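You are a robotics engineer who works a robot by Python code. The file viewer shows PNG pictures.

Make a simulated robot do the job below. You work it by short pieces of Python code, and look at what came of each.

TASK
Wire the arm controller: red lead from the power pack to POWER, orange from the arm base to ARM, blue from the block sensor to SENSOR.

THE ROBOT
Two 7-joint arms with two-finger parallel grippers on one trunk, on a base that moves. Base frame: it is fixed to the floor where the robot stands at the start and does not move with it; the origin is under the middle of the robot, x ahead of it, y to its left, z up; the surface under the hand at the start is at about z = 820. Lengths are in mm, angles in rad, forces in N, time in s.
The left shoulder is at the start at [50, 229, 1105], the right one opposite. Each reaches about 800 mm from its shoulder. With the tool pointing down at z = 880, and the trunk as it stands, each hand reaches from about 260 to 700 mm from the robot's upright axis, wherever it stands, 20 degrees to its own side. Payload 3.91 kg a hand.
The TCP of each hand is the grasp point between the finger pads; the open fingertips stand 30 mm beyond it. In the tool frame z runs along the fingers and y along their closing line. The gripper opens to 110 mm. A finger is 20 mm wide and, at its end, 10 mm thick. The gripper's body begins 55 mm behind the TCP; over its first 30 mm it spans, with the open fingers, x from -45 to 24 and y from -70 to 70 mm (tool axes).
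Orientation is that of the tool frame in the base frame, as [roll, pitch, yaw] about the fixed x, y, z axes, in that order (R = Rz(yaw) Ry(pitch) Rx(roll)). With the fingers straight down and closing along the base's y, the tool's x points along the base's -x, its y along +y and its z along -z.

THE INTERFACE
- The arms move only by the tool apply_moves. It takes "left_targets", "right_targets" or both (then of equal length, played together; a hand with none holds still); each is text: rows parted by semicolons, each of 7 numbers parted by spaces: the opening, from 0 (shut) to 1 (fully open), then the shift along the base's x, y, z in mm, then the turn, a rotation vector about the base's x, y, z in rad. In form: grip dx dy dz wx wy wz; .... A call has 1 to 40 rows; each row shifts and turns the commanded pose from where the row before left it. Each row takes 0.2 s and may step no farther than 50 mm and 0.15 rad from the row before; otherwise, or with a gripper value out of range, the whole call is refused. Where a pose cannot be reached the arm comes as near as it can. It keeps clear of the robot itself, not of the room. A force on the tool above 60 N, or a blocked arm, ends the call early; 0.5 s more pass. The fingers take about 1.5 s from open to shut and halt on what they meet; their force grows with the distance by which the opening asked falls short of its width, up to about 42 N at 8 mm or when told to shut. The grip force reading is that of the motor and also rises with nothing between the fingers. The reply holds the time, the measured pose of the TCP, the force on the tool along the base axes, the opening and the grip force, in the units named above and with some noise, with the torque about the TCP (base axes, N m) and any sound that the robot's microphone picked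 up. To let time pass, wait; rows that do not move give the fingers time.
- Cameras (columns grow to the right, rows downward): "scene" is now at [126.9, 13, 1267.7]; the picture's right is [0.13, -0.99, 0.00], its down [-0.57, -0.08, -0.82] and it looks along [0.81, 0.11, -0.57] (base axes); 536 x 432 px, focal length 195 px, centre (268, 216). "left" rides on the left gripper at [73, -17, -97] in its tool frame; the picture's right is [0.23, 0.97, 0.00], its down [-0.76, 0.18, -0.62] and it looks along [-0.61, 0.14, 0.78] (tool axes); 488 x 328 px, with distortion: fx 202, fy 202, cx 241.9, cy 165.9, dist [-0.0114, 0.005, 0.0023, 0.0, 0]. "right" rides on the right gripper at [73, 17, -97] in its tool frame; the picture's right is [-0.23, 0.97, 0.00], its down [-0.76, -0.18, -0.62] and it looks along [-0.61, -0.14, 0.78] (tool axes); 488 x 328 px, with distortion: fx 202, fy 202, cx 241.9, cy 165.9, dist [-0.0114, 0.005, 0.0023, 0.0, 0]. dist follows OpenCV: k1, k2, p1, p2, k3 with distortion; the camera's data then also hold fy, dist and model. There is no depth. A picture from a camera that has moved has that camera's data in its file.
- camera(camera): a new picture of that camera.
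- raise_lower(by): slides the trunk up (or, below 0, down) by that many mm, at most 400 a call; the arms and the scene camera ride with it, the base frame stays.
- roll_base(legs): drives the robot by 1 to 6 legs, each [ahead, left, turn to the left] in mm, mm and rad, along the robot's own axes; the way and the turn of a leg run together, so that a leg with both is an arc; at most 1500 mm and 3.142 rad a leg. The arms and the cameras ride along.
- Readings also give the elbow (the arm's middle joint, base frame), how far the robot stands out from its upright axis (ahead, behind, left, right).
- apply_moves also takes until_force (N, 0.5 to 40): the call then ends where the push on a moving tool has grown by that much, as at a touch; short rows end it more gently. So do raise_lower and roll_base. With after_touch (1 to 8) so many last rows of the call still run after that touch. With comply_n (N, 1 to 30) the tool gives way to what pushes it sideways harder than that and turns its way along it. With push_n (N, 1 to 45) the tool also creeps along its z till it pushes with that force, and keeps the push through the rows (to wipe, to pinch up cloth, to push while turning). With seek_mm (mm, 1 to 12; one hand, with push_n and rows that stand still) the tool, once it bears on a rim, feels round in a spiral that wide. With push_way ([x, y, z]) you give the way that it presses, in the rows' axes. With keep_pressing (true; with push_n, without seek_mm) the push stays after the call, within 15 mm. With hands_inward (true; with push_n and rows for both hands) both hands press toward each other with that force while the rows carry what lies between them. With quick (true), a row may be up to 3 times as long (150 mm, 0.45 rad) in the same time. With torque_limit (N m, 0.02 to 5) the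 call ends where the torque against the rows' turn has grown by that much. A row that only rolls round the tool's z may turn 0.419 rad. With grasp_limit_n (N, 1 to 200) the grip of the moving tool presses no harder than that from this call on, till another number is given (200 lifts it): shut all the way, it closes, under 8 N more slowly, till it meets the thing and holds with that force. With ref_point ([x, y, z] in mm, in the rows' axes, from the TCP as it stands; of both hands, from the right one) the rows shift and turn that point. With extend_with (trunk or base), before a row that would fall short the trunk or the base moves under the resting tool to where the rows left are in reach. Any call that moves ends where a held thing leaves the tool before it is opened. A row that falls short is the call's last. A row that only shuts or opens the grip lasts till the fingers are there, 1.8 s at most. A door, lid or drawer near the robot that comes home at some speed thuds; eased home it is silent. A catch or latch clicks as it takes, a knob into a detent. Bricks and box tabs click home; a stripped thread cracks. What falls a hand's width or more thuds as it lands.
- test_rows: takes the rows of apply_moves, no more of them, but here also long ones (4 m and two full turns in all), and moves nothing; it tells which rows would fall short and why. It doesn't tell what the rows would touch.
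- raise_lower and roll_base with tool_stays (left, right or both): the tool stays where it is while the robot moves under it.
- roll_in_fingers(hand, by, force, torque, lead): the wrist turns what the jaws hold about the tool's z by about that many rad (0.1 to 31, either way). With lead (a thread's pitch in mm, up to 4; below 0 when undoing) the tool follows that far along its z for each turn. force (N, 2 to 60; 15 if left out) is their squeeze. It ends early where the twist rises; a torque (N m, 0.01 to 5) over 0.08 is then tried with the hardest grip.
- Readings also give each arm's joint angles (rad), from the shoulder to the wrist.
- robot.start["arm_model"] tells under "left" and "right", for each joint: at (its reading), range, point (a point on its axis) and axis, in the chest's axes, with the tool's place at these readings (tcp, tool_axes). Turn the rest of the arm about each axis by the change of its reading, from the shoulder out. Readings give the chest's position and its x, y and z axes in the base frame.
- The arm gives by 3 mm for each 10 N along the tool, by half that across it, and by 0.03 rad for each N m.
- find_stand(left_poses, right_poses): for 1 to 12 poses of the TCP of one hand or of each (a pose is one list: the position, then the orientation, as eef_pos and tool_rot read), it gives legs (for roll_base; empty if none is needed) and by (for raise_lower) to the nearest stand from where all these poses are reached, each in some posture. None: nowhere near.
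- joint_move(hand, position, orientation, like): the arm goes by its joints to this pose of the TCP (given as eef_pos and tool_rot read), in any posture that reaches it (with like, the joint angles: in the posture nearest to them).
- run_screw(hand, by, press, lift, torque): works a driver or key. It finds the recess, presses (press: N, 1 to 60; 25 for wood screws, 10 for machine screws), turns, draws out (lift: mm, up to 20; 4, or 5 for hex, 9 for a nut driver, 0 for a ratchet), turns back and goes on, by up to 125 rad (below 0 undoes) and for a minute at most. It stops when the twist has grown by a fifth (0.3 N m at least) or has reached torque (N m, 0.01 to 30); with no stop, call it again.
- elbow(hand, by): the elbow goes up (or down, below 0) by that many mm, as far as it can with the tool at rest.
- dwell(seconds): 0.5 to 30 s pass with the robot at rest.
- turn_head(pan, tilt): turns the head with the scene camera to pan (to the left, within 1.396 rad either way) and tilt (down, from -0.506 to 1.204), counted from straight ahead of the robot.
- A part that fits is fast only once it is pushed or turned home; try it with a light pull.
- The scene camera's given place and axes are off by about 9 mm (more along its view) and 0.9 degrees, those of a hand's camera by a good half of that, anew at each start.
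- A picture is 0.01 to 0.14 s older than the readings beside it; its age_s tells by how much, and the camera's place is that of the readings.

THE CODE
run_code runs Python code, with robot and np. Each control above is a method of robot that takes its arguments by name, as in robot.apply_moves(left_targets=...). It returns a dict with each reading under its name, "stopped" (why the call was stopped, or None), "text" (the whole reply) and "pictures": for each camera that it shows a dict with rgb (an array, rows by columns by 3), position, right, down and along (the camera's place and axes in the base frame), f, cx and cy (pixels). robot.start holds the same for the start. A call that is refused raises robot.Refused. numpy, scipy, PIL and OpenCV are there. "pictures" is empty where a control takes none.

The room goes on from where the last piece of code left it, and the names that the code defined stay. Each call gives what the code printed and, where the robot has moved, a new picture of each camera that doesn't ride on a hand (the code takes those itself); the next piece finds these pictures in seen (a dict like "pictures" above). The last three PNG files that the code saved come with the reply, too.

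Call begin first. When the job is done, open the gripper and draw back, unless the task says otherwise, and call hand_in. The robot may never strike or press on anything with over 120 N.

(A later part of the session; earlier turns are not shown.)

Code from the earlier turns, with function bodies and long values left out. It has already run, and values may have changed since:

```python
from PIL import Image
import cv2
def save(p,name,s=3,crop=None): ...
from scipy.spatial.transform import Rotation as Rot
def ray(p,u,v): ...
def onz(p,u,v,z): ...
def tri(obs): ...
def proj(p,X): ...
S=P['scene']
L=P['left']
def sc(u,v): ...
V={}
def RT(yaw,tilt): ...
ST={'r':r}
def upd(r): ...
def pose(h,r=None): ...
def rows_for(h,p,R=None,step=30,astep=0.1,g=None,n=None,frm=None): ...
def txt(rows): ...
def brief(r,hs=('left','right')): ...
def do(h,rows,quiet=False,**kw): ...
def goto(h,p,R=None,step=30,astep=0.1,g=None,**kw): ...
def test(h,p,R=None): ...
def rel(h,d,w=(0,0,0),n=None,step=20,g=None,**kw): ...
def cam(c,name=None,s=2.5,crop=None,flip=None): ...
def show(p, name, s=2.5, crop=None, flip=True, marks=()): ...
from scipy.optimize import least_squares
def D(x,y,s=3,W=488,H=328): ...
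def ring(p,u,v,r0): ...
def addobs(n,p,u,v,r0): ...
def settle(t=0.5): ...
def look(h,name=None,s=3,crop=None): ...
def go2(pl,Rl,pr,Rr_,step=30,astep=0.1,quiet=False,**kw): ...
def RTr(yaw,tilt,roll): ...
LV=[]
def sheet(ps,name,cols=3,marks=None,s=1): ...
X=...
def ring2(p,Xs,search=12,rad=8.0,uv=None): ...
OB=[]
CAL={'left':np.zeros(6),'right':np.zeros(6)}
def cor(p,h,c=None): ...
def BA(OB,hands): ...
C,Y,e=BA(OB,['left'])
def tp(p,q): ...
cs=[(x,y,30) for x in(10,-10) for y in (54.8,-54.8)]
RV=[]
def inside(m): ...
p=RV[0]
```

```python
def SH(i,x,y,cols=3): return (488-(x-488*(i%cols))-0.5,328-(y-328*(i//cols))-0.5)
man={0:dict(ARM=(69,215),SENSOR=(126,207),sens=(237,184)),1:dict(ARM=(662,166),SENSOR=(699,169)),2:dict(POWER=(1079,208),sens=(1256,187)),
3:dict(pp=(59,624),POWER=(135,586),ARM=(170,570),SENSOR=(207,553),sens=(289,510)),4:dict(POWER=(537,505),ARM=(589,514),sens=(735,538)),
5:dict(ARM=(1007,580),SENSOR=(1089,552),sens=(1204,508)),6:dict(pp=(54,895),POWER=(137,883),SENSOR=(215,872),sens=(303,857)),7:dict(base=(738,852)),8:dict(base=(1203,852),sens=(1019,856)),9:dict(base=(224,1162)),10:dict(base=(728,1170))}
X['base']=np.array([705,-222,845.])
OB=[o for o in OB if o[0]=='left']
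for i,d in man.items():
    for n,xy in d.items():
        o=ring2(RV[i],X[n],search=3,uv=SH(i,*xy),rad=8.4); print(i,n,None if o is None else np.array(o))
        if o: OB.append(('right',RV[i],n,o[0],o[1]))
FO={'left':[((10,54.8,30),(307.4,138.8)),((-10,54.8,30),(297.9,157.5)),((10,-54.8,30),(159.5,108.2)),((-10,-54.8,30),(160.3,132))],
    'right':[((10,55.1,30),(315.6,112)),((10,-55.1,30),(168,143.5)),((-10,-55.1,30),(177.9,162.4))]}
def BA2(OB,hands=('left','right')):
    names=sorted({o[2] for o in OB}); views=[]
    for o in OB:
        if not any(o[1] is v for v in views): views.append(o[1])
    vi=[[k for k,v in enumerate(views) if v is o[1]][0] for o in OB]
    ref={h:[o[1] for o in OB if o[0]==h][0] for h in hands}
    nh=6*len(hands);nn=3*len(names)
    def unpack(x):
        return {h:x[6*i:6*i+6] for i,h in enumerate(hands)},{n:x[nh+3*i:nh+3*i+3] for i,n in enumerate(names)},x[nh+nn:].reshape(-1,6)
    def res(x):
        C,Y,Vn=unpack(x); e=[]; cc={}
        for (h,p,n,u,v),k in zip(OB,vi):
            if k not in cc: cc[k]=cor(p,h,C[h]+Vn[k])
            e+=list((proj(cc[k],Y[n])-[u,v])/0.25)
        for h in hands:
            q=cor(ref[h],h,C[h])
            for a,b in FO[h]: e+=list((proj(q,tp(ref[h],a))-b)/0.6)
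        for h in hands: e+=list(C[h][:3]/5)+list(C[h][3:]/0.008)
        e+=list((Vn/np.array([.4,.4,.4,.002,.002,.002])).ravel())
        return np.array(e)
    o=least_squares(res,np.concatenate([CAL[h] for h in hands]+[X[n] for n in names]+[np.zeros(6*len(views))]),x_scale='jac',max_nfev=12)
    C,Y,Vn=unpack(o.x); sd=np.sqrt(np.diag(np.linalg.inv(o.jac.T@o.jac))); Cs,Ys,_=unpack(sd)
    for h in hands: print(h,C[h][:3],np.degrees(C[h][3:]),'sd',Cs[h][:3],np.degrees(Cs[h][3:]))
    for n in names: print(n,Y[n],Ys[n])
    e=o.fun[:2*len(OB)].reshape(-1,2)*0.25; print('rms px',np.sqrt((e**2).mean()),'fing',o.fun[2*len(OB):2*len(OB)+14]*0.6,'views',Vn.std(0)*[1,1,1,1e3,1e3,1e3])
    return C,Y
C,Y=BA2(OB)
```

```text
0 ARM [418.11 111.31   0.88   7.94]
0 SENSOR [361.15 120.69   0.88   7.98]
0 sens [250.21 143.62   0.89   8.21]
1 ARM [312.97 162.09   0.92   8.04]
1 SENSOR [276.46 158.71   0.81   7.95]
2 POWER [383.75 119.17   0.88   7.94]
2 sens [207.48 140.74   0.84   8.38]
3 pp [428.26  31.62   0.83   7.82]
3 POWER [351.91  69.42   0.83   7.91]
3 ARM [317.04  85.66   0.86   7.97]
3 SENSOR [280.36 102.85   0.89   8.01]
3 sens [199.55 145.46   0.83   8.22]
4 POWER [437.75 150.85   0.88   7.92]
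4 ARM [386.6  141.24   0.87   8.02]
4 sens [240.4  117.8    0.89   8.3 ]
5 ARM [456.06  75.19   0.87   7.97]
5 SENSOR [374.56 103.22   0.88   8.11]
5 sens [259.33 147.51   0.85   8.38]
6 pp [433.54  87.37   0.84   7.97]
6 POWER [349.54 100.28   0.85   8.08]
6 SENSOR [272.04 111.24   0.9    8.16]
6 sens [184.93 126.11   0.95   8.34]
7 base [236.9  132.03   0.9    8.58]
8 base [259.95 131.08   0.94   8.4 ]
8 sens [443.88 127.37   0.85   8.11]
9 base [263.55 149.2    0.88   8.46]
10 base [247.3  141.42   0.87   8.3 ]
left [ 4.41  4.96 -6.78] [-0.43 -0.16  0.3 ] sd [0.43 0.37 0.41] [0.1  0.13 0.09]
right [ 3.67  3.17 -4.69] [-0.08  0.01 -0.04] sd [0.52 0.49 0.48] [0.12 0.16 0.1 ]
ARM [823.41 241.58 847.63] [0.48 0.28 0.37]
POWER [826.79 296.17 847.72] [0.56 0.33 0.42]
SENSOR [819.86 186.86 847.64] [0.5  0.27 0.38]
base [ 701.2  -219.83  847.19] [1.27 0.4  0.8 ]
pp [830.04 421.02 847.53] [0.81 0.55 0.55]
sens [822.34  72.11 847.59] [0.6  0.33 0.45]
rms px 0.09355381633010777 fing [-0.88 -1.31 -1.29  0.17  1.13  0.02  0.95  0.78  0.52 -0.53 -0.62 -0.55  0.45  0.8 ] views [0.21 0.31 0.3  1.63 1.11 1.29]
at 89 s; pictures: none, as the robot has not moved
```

```python
CAL.update(C); X.update(Y)
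from PIL import ImageDraw
def projN(p,Xs):
    d=Xs-p['position']; z=d@p['along']; x=d@p['right']/z; y=d@p['down']/z
    if 'dist' in p:
        k1,k2,p1,p2,k3=p['dist']; r2=x*x+y*y; k=1+k1*r2+k2*r2*r2
        x,y=x*k+2*p1*x*y+p2*(r2+2*x*x), y*k+p1*(r2+2*y*y)+2*p2*x*y
    u=p['cx']+p['f']*x;v=p['cy']+p['f']*y
    u=np.where(z>0,u,-10)
    return u,v
def ortho(p,cx,cy,z,hx=50,hy=50,s=5,gamma=1.0,grid=10,marks=(),raw=False):
    # top view: up = +x, left = +y
    xs=cx+hx-(np.arange(int(2*hx*s))+.5)/s; ys=cy+hy-(np.arange(int(2*hy*s))+.5)/s
    XX,YY=np.meshgrid(xs,ys,indexing='ij'); u,v=projN(p,np.stack([XX,YY,np.full_like(XX,z)],-1))
    a=cv2.remap(np.asarray(p['rgb']).astype(np.uint8),u.astype(np.float32),v.astype(np.float32),cv2.INTER_CUBIC)
    if raw: return a,XX,YY
    a=(255*(a/255.)**gamma).astype(np.uint8); im=Image.fromarray(a); d=ImageDraw.Draw(im)
    for x in range(int(np.ceil((cx-hx)/grid)*grid),int(cx+hx)+1,grid):
        for y in range(int(np.ceil((cy-hy)/grid)*grid),int(cy+hy)+1,grid):
            a_,b_=(cy+hy-y)*s,(cx+hx-x)*s; d.point([(a_,b_),(a_+1,b_),(a_-1,b_),(a_,b_+1),(a_,b_-1)],fill=(0,255,255))
        d.text((2,(cx+hx-x)*s-5),str(x),fill=(0,255,255))
    for y in range(int(np.ceil((cy-hy)/grid)*grid),int(cy+hy)+1,grid): d.text(((cy+hy-y)*s-8,2),str(y),fill=(0,255,255))
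    for m in marks:
        a_,b_=(cy+hy-m[1])*s,(cx+hx-m[0])*s; d.line([a_-6,b_,a_+6,b_],fill=(0,255,0)); d.line([a_,b_-6,a_,b_+6],fill=(0,255,0))
    return im
def cat(ims,name,vertical=False):
    if vertical:
        W=max(i.width for i in ims);H=sum(i.height for i in ims)
    else:
        W=sum(i.width for i in ims);H=max(i.height for i in ims)
    o=Image.new('RGB',(W,H));k=0
    for i in ims:
        o.paste(i,(0,k) if vertical else (k,0)); k+=i.height if vertical else i.width
    o.save(name)
def edge(p,n,half):
    c=X[n]; a,XX,YY=ortho(p,c[0],c[1],820,14,half,4,raw=True)
    g=cv2.GaussianBlur(a[:,:,0].astype(float),(0,0),2); dg=np.gradient(g,axis=0)
    i=dg.argmax(0); xs=XX[i,0]; ys=YY[0]
    k=np.polyfit(ys-c[1],xs,1); return 'heading %.1f  x at socket %.1f (socket %.1f) rms %.2f'%(-np.degrees(np.arctan(k[0])),k[1],c[0],np.std(np.polyval(k,ys-c[1])-xs))
for n,h,vs,half in [('pp','left',[LV[1],LV[7],LV[8],LV[6]],26),('ARM','left',[LV[0],LV[3],LV[6],LV[1]],55),('sens','left',[LV[9],LV[2],LV[0]],20),('sens','right',[RV[0],RV[2],RV[4],RV[5]],20),('base','right',RV[7:11],38)]:
    for p in vs: print(n,edge(cor(p,h),n,half))
cat([ortho(cor(LV[7],'left'),830,421,820,30,60),ortho(cor(RV[0],'right'),822,72,820,30,60),ortho(cor(RV[10],'right'),701,-220,820,30,70,gamma=.6)],'o.png',True)
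```

```text
pp heading -4.1  x at socket 834.0 (socket 830.0) rms 0.22
pp heading -3.5  x at socket 831.8 (socket 830.0) rms 0.34
pp heading -3.8  x at socket 830.8 (socket 830.0) rms 0.24
pp heading -2.9  x at socket 832.8 (socket 830.0) rms 0.98
ARM heading -3.8  x at socket 824.8 (socket 823.4) rms 0.29
ARM heading -3.3  x at socket 823.7 (socket 823.4) rms 0.22
ARM heading -3.5  x at socket 825.7 (socket 823.4) rms 0.35
ARM heading -3.6  x at socket 826.7 (socket 823.4) rms 0.28
sens heading -3.6  x at socket 822.4 (socket 822.3) rms 0.23
sens heading -3.3  x at socket 823.6 (socket 822.3) rms 0.13
sens heading -3.8  x at socket 823.9 (socket 822.3) rms 0.37
sens heading -3.7  x at socket 823.3 (socket 822.3) rms 0.23
sens heading -3.1  x at socket 823.6 (socket 822.3) rms 0.17
sens heading -4.3  x at socket 824.0 (socket 822.3) rms 0.27
sens heading -3.6  x at socket 823.8 (socket 822.3) rms 0.18
base heading -3.7  x at socket 704.7 (socket 701.2) rms 0.23
base heading -3.7  x at socket 702.5 (socket 701.2) rms 0.28
base heading -3.7  x at socket 702.3 (socket 701.2) rms 0.20
base heading -3.6  x at socket 702.1 (socket 701.2) rms 0.39
at 89 s; pictures: o.png
```

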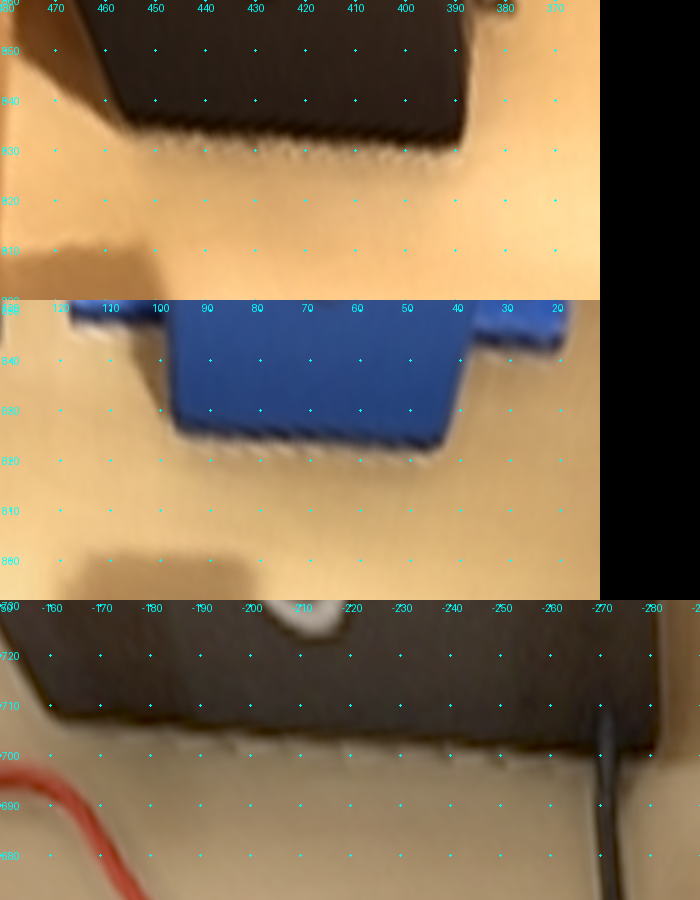

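```python
HD=-3.6
goto('right',[560,-220,900],RT(0,-5))
B3=look('right')
goto('right',[540,-230,900],RT(-60,-5))
B4=look('right')
cat([ortho(cor(B3,'right'),540,-220,827,50,55,6,gamma=.7),ortho(cor(B4,'right'),540,-220,827,50,55,6,gamma=.7)],'o.png')
print(ST['r']['right_joint angles'],ST['r']['left_joint angles'])
```

```text
right [ 562.  -222.5  901.9] yaw 0.0 tilt -5.4 roll -0.1 F [1.5, -0.3, -0.3] w 110.3 gf 0.0 elb [414.6, -461.0, 1172.8]
right [ 540.1 -229.2  899. ] yaw -60.1 tilt -5.2 roll -0.1 F [-0.4, 0.6, -0.3] w 110.3 gf 0.0 elb [384.5, -484.2, 1166.9]
[1.997, 1.018, -2.138, 2.14, -1.405, 1.246, -1.073] [2.03, 1.299, -1.874, 1.859, -1.599, 1.372, -2.585]
at 94 s; pictures: scene, o.png
```

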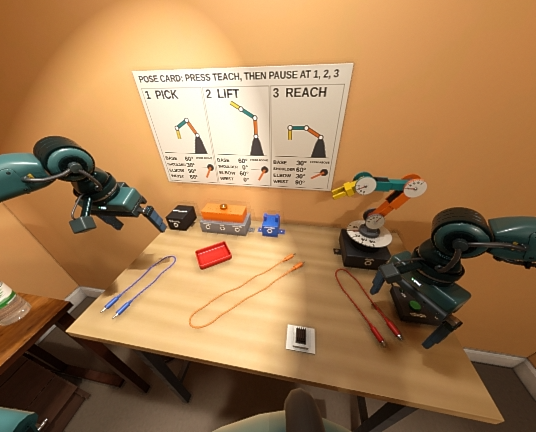

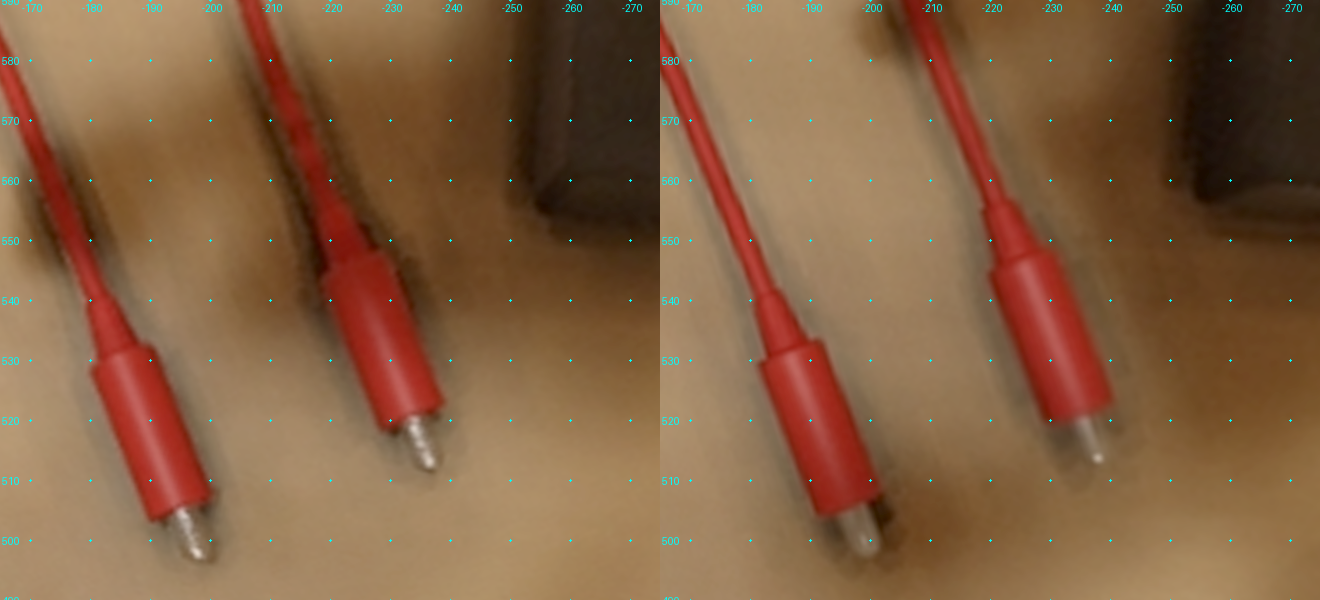

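```python
print('legs',onz(S,350,388,0),onz(S,203,353,0),'desk leg',onz(S,168,345,0))
print('desk corner',tri([(S,122,254),(seen['scene'],66,304)]), 'bottle cap',tri([(S,42,213),(V['a'],496/2,343/2),(L,1122/2.5,521/2.5)]))
def eul(R): return list(Rot.from_matrix(R).as_euler('xyz'))
def fs(l=None,r=None):
    kw={}
    if l: kw['left_poses']=[list(map(float,p))+eul(R) for p,R in l]
    if r: kw['right_poses']=[list(map(float,p))+eul(R) for p,R in r]
    o=robot.find_stand(**kw); print(o['text'])
fs(l=[([525,-188,850],RT(200,10))])
fs(r=[([540,-226,850],RT(200,10))])
fs(l=[([812,422,872],RT(HD,10))])
fs(r=[([808,297,872],RT(HD,10))])
fs(l=[([812,422,872],RT(HD,10))],r=[([808,297,872],RT(HD,10))])
```

```text
legs [ 483.56 -354.37    0.  ] [532.87 437.29   0.  ] desk leg [544.89 655.57   0.  ]
desk corner (array([553.79, 606.74, 751.53]), array([4.69, 4.69])) bottle cap (array([495.88, 715.66, 963.56]), array([9.66, 8.12, 2.81]))
legs: [[0.0, -75.0, 0.0]]
by: 0.0
legs: []
by: 0.0
legs: [[75.0, 150.0, 0.0]]
by: 0.0
legs: [[75.0, 225.0, 0.0], [0.0, 0.0, 0.524]]
by: 0.0
legs: [[75.0, 225.0, 0.0]]
by: 0.0
at 94 s; pictures: scene
```

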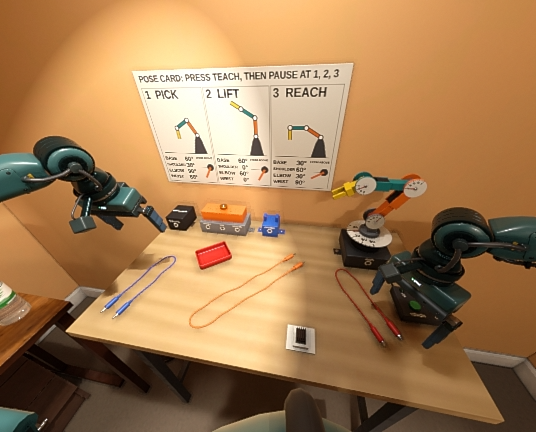

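```python
test('right',[520,-226,930],RT(-160,10))
goto('right',[520,-200,940],RT(-120,10))
goto('right',[450,-150,940],RT(-185,15))
B5=look('right','r.png')
print(ST['r']['right_joint angles'])
```

```text
every row is in reach
right [ 520.  -199.7  940.4] yaw -120.3 tilt 10.1 roll 0.3 F [-0.3, -0.4, -0.5] w 110.3 gf 0.0 elb [422.7, -433.6, 1222.6]
right [ 450.1 -150.3  940.8] yaw 175.2 tilt 15.1 roll 0.0 F [1.3, 0.4, 0.6] w 110.3 gf 0.1 elb [422.7, -421.3, 1243.2]
[2.22, 0.717, -2.201, 2.292, -1.018, 1.194, 1.333]
at 100 s; pictures: scene, r.png
```

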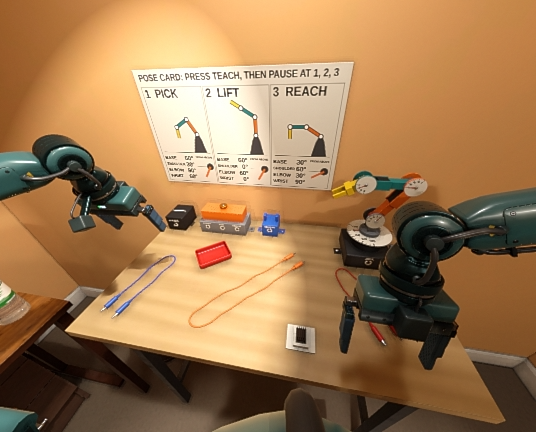

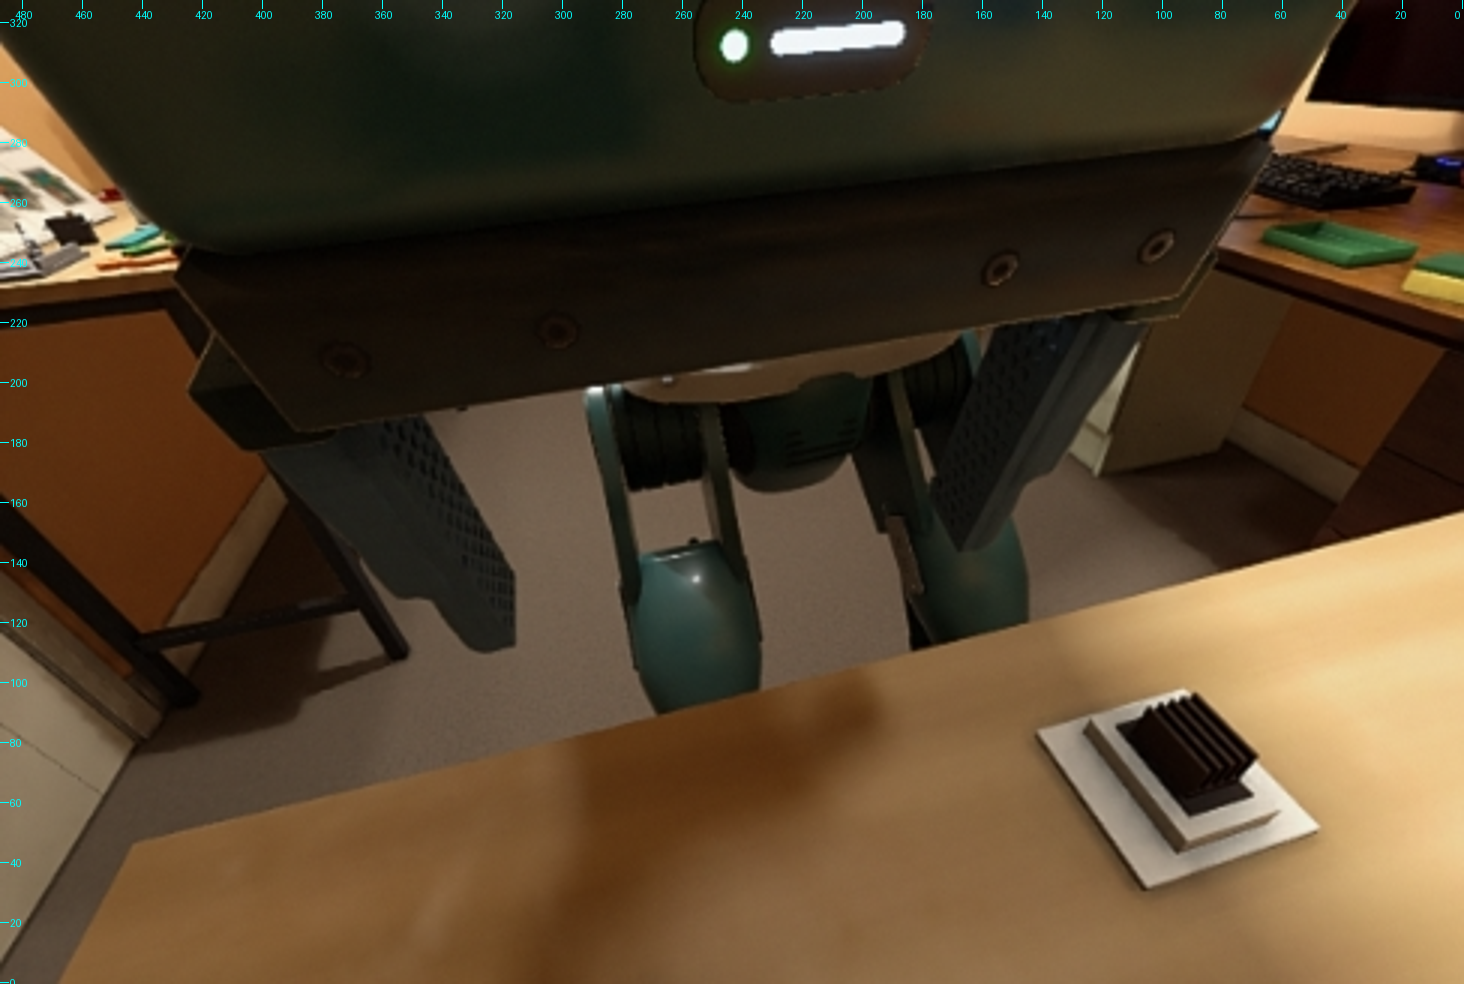

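```python
test('right',[350,-300,950],RT(-225,0))
goto('right',[350,-300,950],RT(-225,0))
B6=look('right','r.png')
print(ST['r']['right_joint angles'])
```

```text
right hand would fall short: row 4, 5, 6, 7, 8 (row 4: joint 4 at its end (1 is at the shoulder); short by 25.0 mm and 0.087 rad; the last pose is in reach with the trunk moved by -150.0 mm; with extend_with the robot looks for a place from which the rows are in reach)
right [ 415.9 -204.9  943.4] yaw 160.0 tilt 9.8 roll 1.2 F [0.5, -0.5, 0.1] w 110.3 gf 0.1 elb [355.7, -491.6, 1203.3]
>> right hand out of reach, approached as far as the arm can: row 4 (row 4: joint 4 at its end (1 is at the shoulder); short by 25.0 mm and 0.087 rad)
[2.262, 1.051, -2.189, 2.508, -1.192, 1.325, 1.634]
at 102 s; pictures: scene, r.png
```

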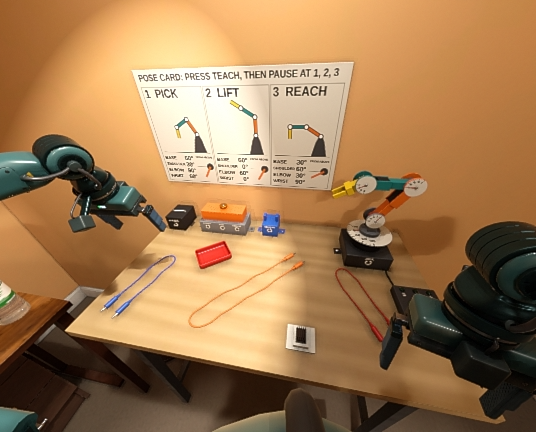

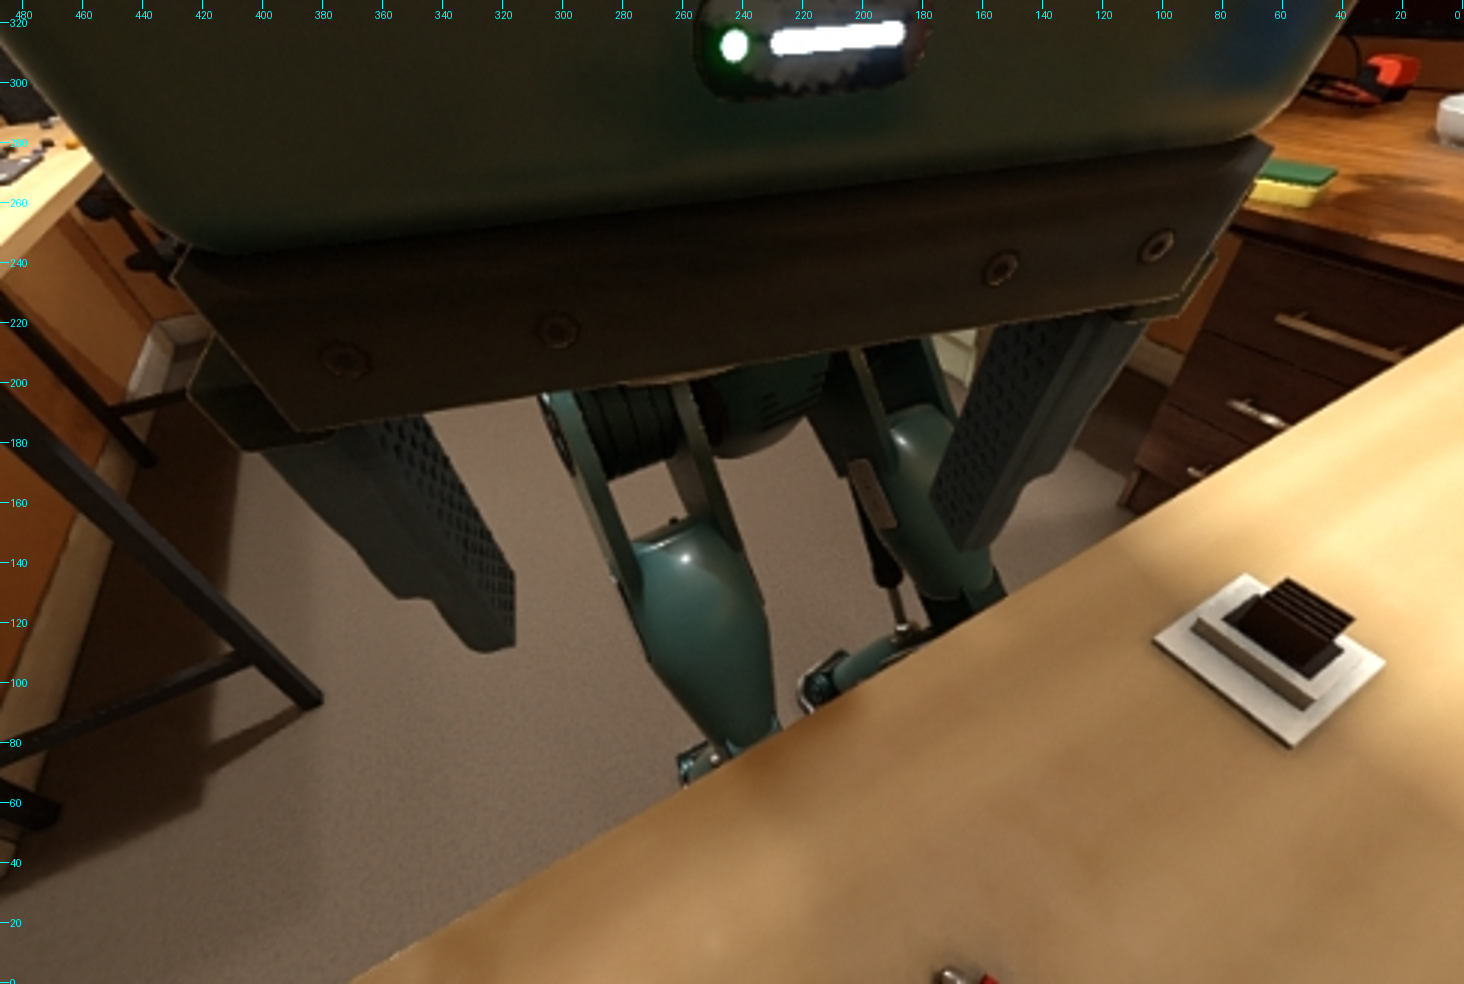

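```python
goto('right',[520,-200,950],RT(-150,10))
AM=robot.start['arm_model']
def fk(h,q):
    m=AM[h]; R=np.eye(3); t=np.zeros(3); pts=[]
    for i in range(7):
        a=np.array(m['axis'][i]);p=np.array(m['point'][i]); pts.append(R@p+t)
        Ri=Rot.from_rotvec(a*(q[i]-m['at'][i])).as_matrix(); t=t+R@(p-Ri@p); R=R@Ri
    return R@np.array(m['tcp'])+t,R@np.array(m['tool_axes']).T,pts
r=ST['r']
for h in ['left','right']:
    p,R,pts=fk(h,r[h+'_joint angles']); print(p+r['chest position'],pose(h)[0],np.degrees(Rot.from_matrix(R@pose(h)[1].T).as_rotvec()))
def ik(h,p,R,base,q0,z=1105):
    Rb=Rot.from_euler('z',base[2]).as_matrix(); pl=Rb.T@(np.array(p,float)-[base[0],base[1],z]); Rl=Rb.T@R
    rg=np.array(AM[h]['range']); mid=rg.mean(1); half=(rg[:,1]-rg[:,0])/2
    def res(q):
        a,B,_=fk(h,q)
        return np.concatenate([a-pl,200*Rot.from_matrix(B@Rl.T).as_rotvec(),1.0*((q-mid)/half)**4,0.3*(q-q0)])
    o=least_squares(res,np.clip(q0,rg[:,0]+.01,rg[:,1]-.01),bounds=(rg[:,0],rg[:,1]),max_nfev=60)
    return 'err %.1f'%np.linalg.norm(o.fun[:6]),o.x,'margin %.2f'%np.minimum(o.x-rg[:,0],rg[:,1]-o.x).min(),Rb@fk(h,o.x)[2][3]+[base[0],base[1],z]
q0=np.array([2.0,0.6,-1.8,1.4,-1.3,1.4,-2.0])
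for b in [(200,100,0),(220,150,0),(220,200,0),(230,225,0),(210,170,0.2),(210,170,0.3),(200,200,0.3)]:
    print(b); print('  L pp',ik('left',[812,422,872],RT(HD,10),b,q0)); print('  R POWER',ik('right',[818,297,872],RT(HD,10),b,q0))
q1=q0.copy();q1[6]=1.5
for b in [(169,0,0),(169,-60,0),(169,-100,0),(169,0,-0.3),(120,-100,0)]:
    print(b,ik('left',[525,-188,850],RT(200,10),b,q1))
```

```text
right [ 520.7 -198.5  950.6] yaw -149.8 tilt 10.2 roll -0.4 F [0.2, 0.3, 0.1] w 110.3 gf 0.0 elb [418.4, -446.4, 1208.1]
[ 643.6   384.8  1000.67] [ 643.6  384.3 1001. ] [ 0.08  0.07 -0.07]
[ 519.97 -199.35  950.76] [ 520.7 -198.5  950.6] [-0.1  -0.09 -0.  ]
(200, 100, 0)
  L pp ('err 0.0', array([ 1.56,  0.72, -1.71,  1.11, -1.57,  1.27, -2.8 ]), 'margin 0.20', array([ 496.23,  518.18, 1098.44]))
  R POWER ('err 64.6', array([ 1.46, -0.4 , -1.57,  0.5 , -1.81,  1.19, -2.16]), 'margin 0.00', array([ 525.97,   10.53, 1075.59]))
(220, 150, 0)
  L pp ('err 0.0', array([ 1.58,  0.71, -1.74,  1.28, -1.61,  1.27, -2.62]), 'margin 0.38', array([ 517.84,  566.18, 1103.45]))
  R POWER ('err 27.4', array([ 1.47, -0.4 , -1.57,  0.45, -1.79,  1.31, -2.21]), 'margin 0.00', array([ 546.25,   60.53, 1078.31]))
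(220, 200, 0)
  L pp ('err 0.0', array([ 1.59,  0.62, -1.75,  1.29, -1.62,  1.27, -2.51]), 'margin 0.49', array([ 534.18,  592.31, 1105.24]))
  R POWER ('err 3.0', array([ 1.48, -0.4 , -1.57,  0.33, -1.75,  1.37, -2.33]), 'margin 0.00', array([ 546.43,  110.53, 1080.33]))
(230, 225, 0)
  L pp ('err 0.0', array([ 1.59,  0.59, -1.76,  1.35, -1.63,  1.27, -2.43]), 'margin 0.57', array([ 548.21,  610.6 , 1107.15]))
  R POWER ('err 0.0', array([ 1.53, -0.22, -1.7 ,  0.65, -1.64,  1.36, -2.18]), 'margin 0.18', array([ 577.68,   83.39, 1089.49]))
(210, 170, 0.2)
  L pp ('err 0.0', array([ 1.55,  0.27, -1.71,  0.89, -1.56,  1.28, -2.77]), 'margin 0.23', array([ 498.77,  526.79, 1094.98]))
  R POWER ('err 0.0', array([ 1.53, -0.11, -1.72,  0.63, -1.63,  1.37, -2.12]), 'margin 0.29', array([ 592.96,   69.9 , 1091.07]))
(210, 170, 0.3)
  L pp ('err 0.0', array([ 1.52,  0.05, -1.68,  0.65, -1.55,  1.3 , -2.9 ]), 'margin 0.10', array([ 487.51,  491.47, 1088.47]))
  R POWER ('err 0.0', array([ 1.57,  0.1 , -1.76,  0.88, -1.61,  1.35, -1.98]), 'margin 0.50', array([ 625.07,   47.82, 1100.46]))
(200, 200, 0.3)
  L pp ('err 0.0', array([ 1.51, -0.07, -1.66,  0.5 , -1.56,  1.31, -2.93]), 'margin 0.08', array([ 485.79,  484.91, 1085.67]))
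  R POWER ('err 0.0', array([ 1.58,  0.19, -1.77,  0.95, -1.61,  1.34, -1.99]), 'margin 0.59', array([ 621.21,   50.73, 1102.87]))
(169, 0, 0) ('err 0.0', array([ 1.46, -0.3 , -1.68,  1.16, -1.46,  1.42,  1.8 ]), 'margin 0.10', array([ 507.14,  117.87, 1072.  ]))
(169, -60, 0) ('err 0.0', array([ 1.52, -0.1 , -1.74,  1.43, -1.43,  1.35,  1.85]), 'margin 0.30', array([ 524.86,  118.11, 1087.  ]))
(169, -100, 0) ('err 0.0', array([ 1.55,  0.02, -1.77,  1.57, -1.42,  1.32,  1.86]), 'margin 0.43', array([ 529.21,  116.95, 1095.59]))
(169, 0, -0.3) ('err 0.0', array([ 1.55,  0.08, -1.76,  1.51, -1.42,  1.3 ,  2.04]), 'margin 0.48', array([ 582.46,  117.12, 1094.95]))
(120, -100, 0) ('err 0.0', array([ 1.54, -0.  , -1.76,  1.37, -1.39,  1.36,  1.69]), 'margin 0.40', array([ 479.67,  108.7 , 1092.67]))
at 104 s; pictures: scene
```

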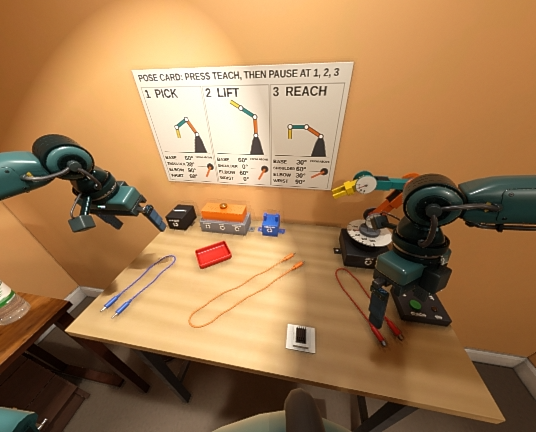

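```python
def fine(h,p,R,tol=0.5,atol=0.35,it=4):
    for i in range(it):
        settle(0.5); a,B=pose(h); d=np.array(p,float)-a; w=Rot.from_matrix(R@B.T).as_rotvec()
        if np.linalg.norm(d)<tol and np.degrees(np.linalg.norm(w))<atol: break
        r=rel(h,d,w,quiet=True)
        if r['stopped']: break
    else: settle(0.5)
    brief(ST['r'],(h,))
def base_to(x,y,th,**kw):
    bx,by,bt=ST['r']['robot x, y, heading']; d=Rot.from_euler('z',-bt).apply([x-bx,y-by,0]); legs=[]
    if np.hypot(d[0],d[1])>3: legs.append([float(d[0]),float(d[1]),0.])
    if abs(th-bt)>0.01: legs.append([0.,0.,float(th-bt)])
    r=upd(robot.roll_base(legs=legs,**kw)); print('base',r['robot x, y, heading'],r['stands out']); brief(r); return r
goto('right',[500,-370,1000],RT(-160,10))
base_to(169,-70,0)
goto('left',[580,150,1000],RT(70,10))
goto('left',[560,0,980],RT(150,10))
test('left',[535,-184,900],RT(200,10))
```

```text
right [ 499.7 -375.5 1000.8] yaw -160.1 tilt 9.8 roll 0.3 F [0.1, 0.1, 0.3] w 110.3 gf 0.0 elb [281.5, -527.1, 1146.0]
base [169.5, -68.3, -0.0] [496.0, 295.0, 586.0, 596.0]
left [ 644.3  314.  1000.7] yaw -0.1 tilt 19.9 roll -0.0 F [-0.3, 0.8, 0.2] w 109.6 gf 0.1 elb [317.1, 454.5, 1143.3]
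right [ 498.5 -445.1  999.3] yaw -160.2 tilt 9.8 roll 0.1 F [-0.5, -0.4, -0.8] w 110.3 gf 0.0 elb [282.2, -599.5, 1144.7]
left [ 581.1  150.5 1000. ] yaw 70.2 tilt 10.3 roll 0.4 F [0.7, 0.2, -0.2] w 109.6 gf 0.1 elb [421.0, 375.5, 1199.7]
left [561.    1.5 980.5] yaw 149.8 tilt 9.6 roll -0.3 F [-0.7, 0.5, -0.9] w 109.6 gf 0.1 elb [490.9, 262.8, 1222.5]
every row is in reach
at 114 s; pictures: scene
```

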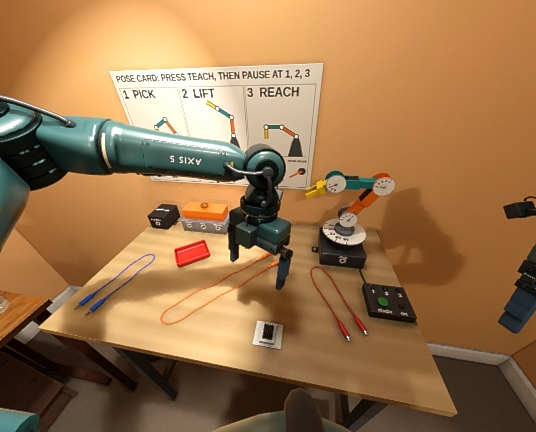

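```python
goto('left',[535,-184,930],RT(200,10))
goto('left',[535,-184,880],RT(200,10))
p=look('left','l.png'); LP=p
cat([ortho(cor(p,'left'),525,-200,825.7,40,50,8,gamma=.7)],'o.png')
```

```text
left [ 532.8 -188.4  929.3] yaw -159.9 tilt 10.5 roll 0.2 F [0.8, 0.1, 0.1] w 109.6 gf 0.0 elb [506.0, 106.3, 1207.7]
left [ 535.1 -182.4  879.3] yaw -159.9 tilt 9.9 roll -0.2 F [0.0, 0.1, 0.0] w 109.6 gf 0.1 elb [516.2, 100.8, 1184.3]
at 117 s; pictures: scene, l.png, o.png
```

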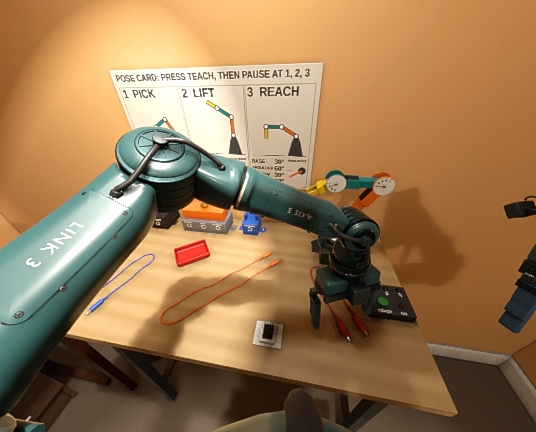

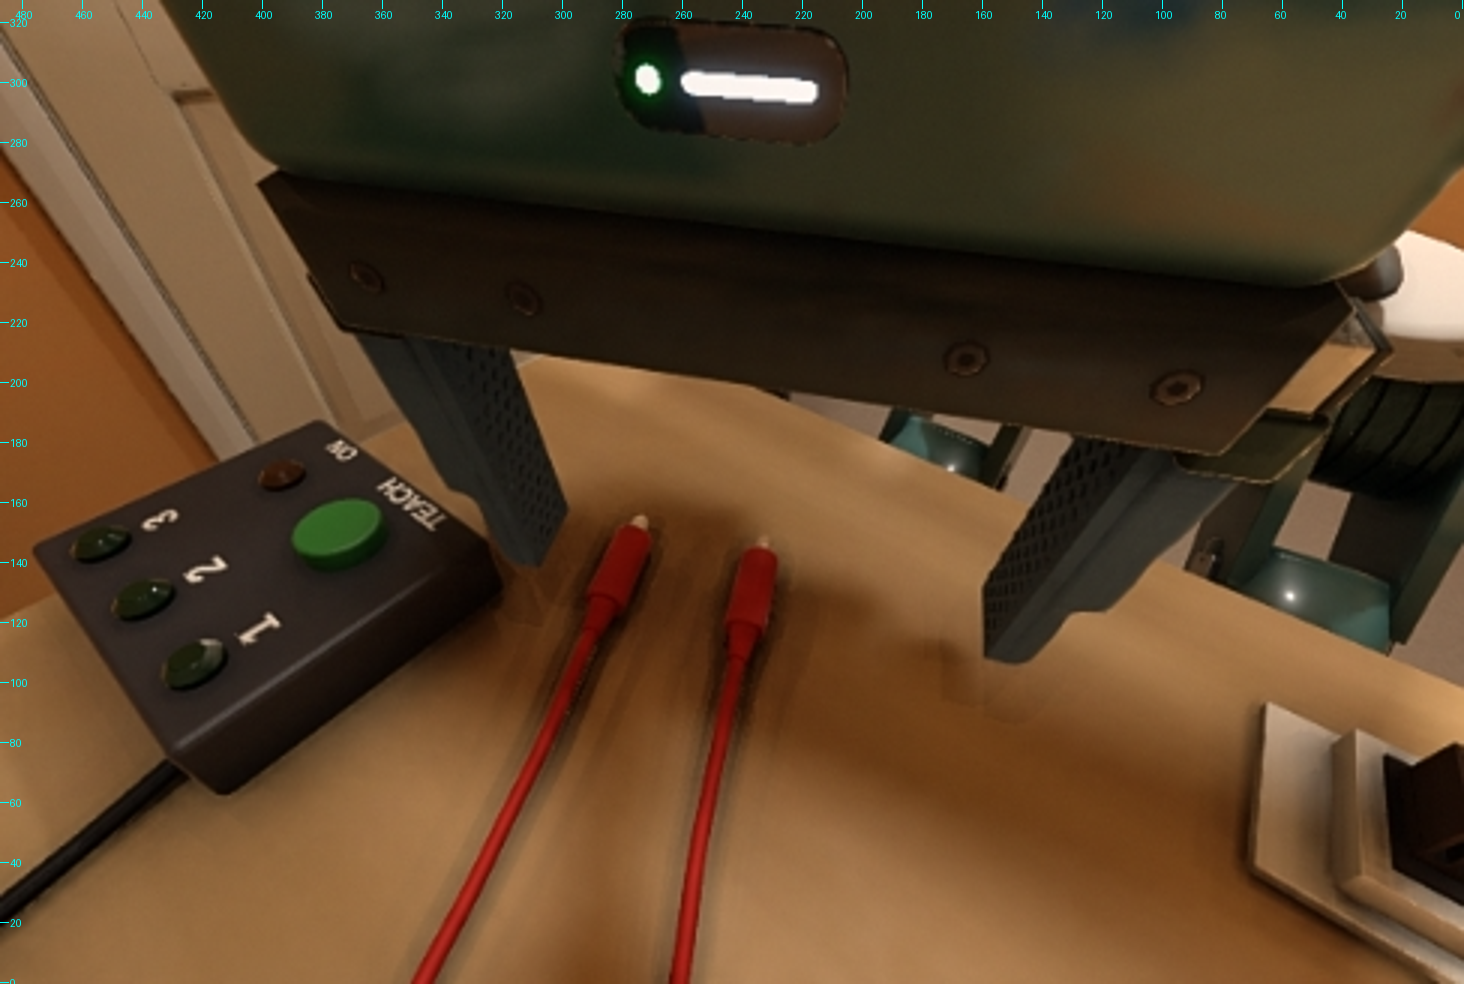

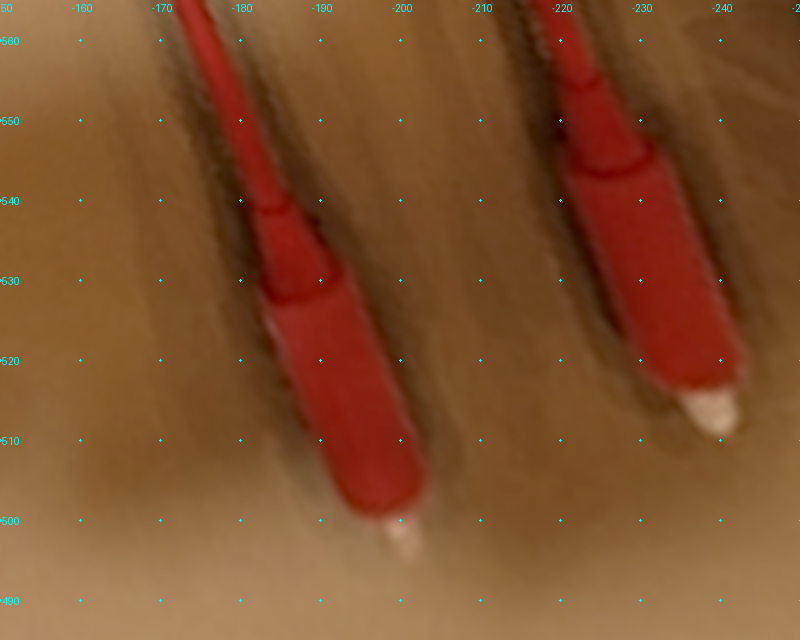

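```python
TILT=10
def fdir(a): return np.array([np.cos(np.radians(a)),np.sin(np.radians(a)),0])
HELD={}
def descend(h,tip,yaw,op=0.21,back=26):
    R=RT(yaw,TILT); g=np.array([tip[0],tip[1],825.7])-back*fdir(yaw); T=g-26*R[:,2]
    goto(h,T+[0,0,22],R,g=op); rel(h,[0,0,0],n=5,quiet=True)
    fine(h,T+[0,0,18],R,tol=0.8,atol=0.5)
    r=goto(h,T+[0,0,4],R,step=5,until_force=4)
    if r['stopped']: return
    fine(h,T+[0,0,3],R,tol=0.6,atol=0.5)
    r=rel(h,[0,0,-7],n=7,until_force=2.5)
    settle(); brief(ST['r'],(h,)); print('want',T)
    HELD[h]=dict(tipw=np.array([tip[0],tip[1],825.7]),yaw=yaw)
descend('left',(496,-200.3),200)
p=look('left','l.png',8,(190,80,290,180))
```

```text
left [ 526.5 -190.2  873. ] yaw -160.2 tilt 9.9 roll -0.1 F [-0.3, -0.3, -1.1] w 33.0 gf 0.1 elb [516.4, 90.1, 1179.3]
left [ 522.8 -190.4  871.4] yaw -160.1 tilt 10.2 roll -0.1 F [0.3, 0.5, -0.2] w 23.0 gf 0.0 elb [514.5, 92.9, 1180.6]
left [ 525.7 -188.7  854. ] yaw -160.0 tilt 9.7 roll 0.1 F [0.3, 0.3, 0.2] w 23.0 gf 0.0 elb [515.8, 88.6, 1170.9]
left [ 524.4 -187.6  852.9] yaw -160.1 tilt 10.2 roll -0.1 F [0.7, 0.1, 0.7] w 23.0 gf 0.1 elb [515.2, 91.7, 1168.4]
left [ 524.1 -188.1  851.5] yaw -160.1 tilt 10.2 roll -0.1 F [-0.2, 1.2, -0.3] w 23.0 gf 0.1 elb [516.2, 89.8, 1168.6]
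STOPPED stopped in row 5 (left hand): the force on the tool changed by as much as was asked; the commanded pose now lies on the row's line, as far along as the tool got
left [ 524.1 -188.1  851.5] yaw -160.0 tilt 10.2 roll -0.1 F [0.7, 0.7, 0.2] w 23.0 gf 0.1 elb [516.2, 89.8, 1168.6]
want [ 524.67 -189.86  851.31]
at 133 s; pictures: scene, l.png
```

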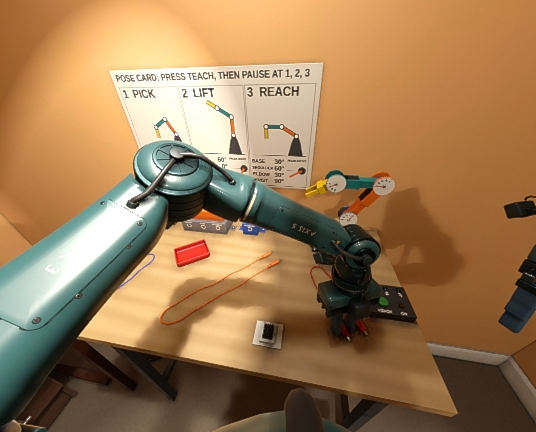

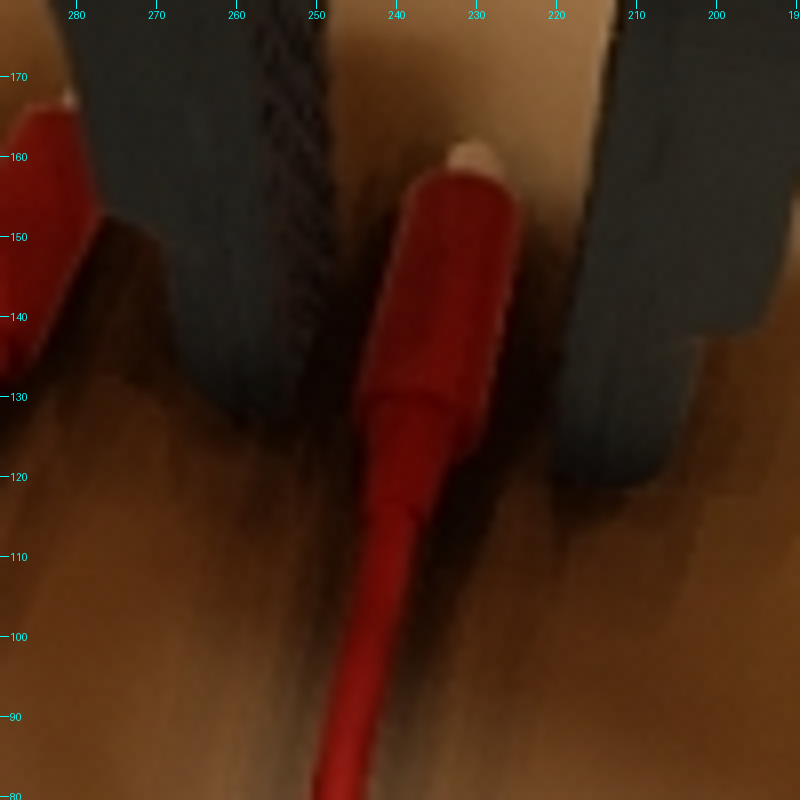

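```python
def grab(h):
    rel(h,[0,0,0],n=4,g=0.0,quiet=True); settle(); brief(ST['r'],(h,))
    a,R=pose(h); t=R.T@(HELD[h]['tipw']-a); t[1]=0
    ax=R.T@fdir(HELD[h]['yaw']); ax[1]=0; ax/=np.linalg.norm(ax)
    HELD[h].update(tip=t,ax=ax); print('tip in tool',t,'axis',ax)
def heldview(h,name,s=10,extra=()):
    p=look(h); q=cor(p,h); t=HELD[h]['tip']; ax=HELD[h]['ax']
    ms=[proj(q,tp(p,t-k*ax)) for k in (0,10,38,48)]+[proj(q,e) for e in extra]
    show(p,name,s,(195,95,285,195),marks=ms); return p
grab('left')
H0=heldview('left','a.png')
rel('left',[0,0,30],step=10)
H1=heldview('left','b.png')
```

```text
left [ 523.8 -188.1  851.6] yaw -160.1 tilt 9.8 roll -0.1 F [0.2, 0.5, 1.1] w 10.6 gf 41.9 elb [517.5, 86.9, 1170.9]
tip in tool [-25.44   0.    30.67] axis [-0.99  0.    0.17]
left [ 523.9 -187.5  882.1] yaw -160.1 tilt 9.8 roll 0.0 F [0.4, 0.0, -0.5] w 10.6 gf 41.9 elb [511.5, 95.5, 1188.5]
at 136 s; pictures: scene, a.png, b.png
```

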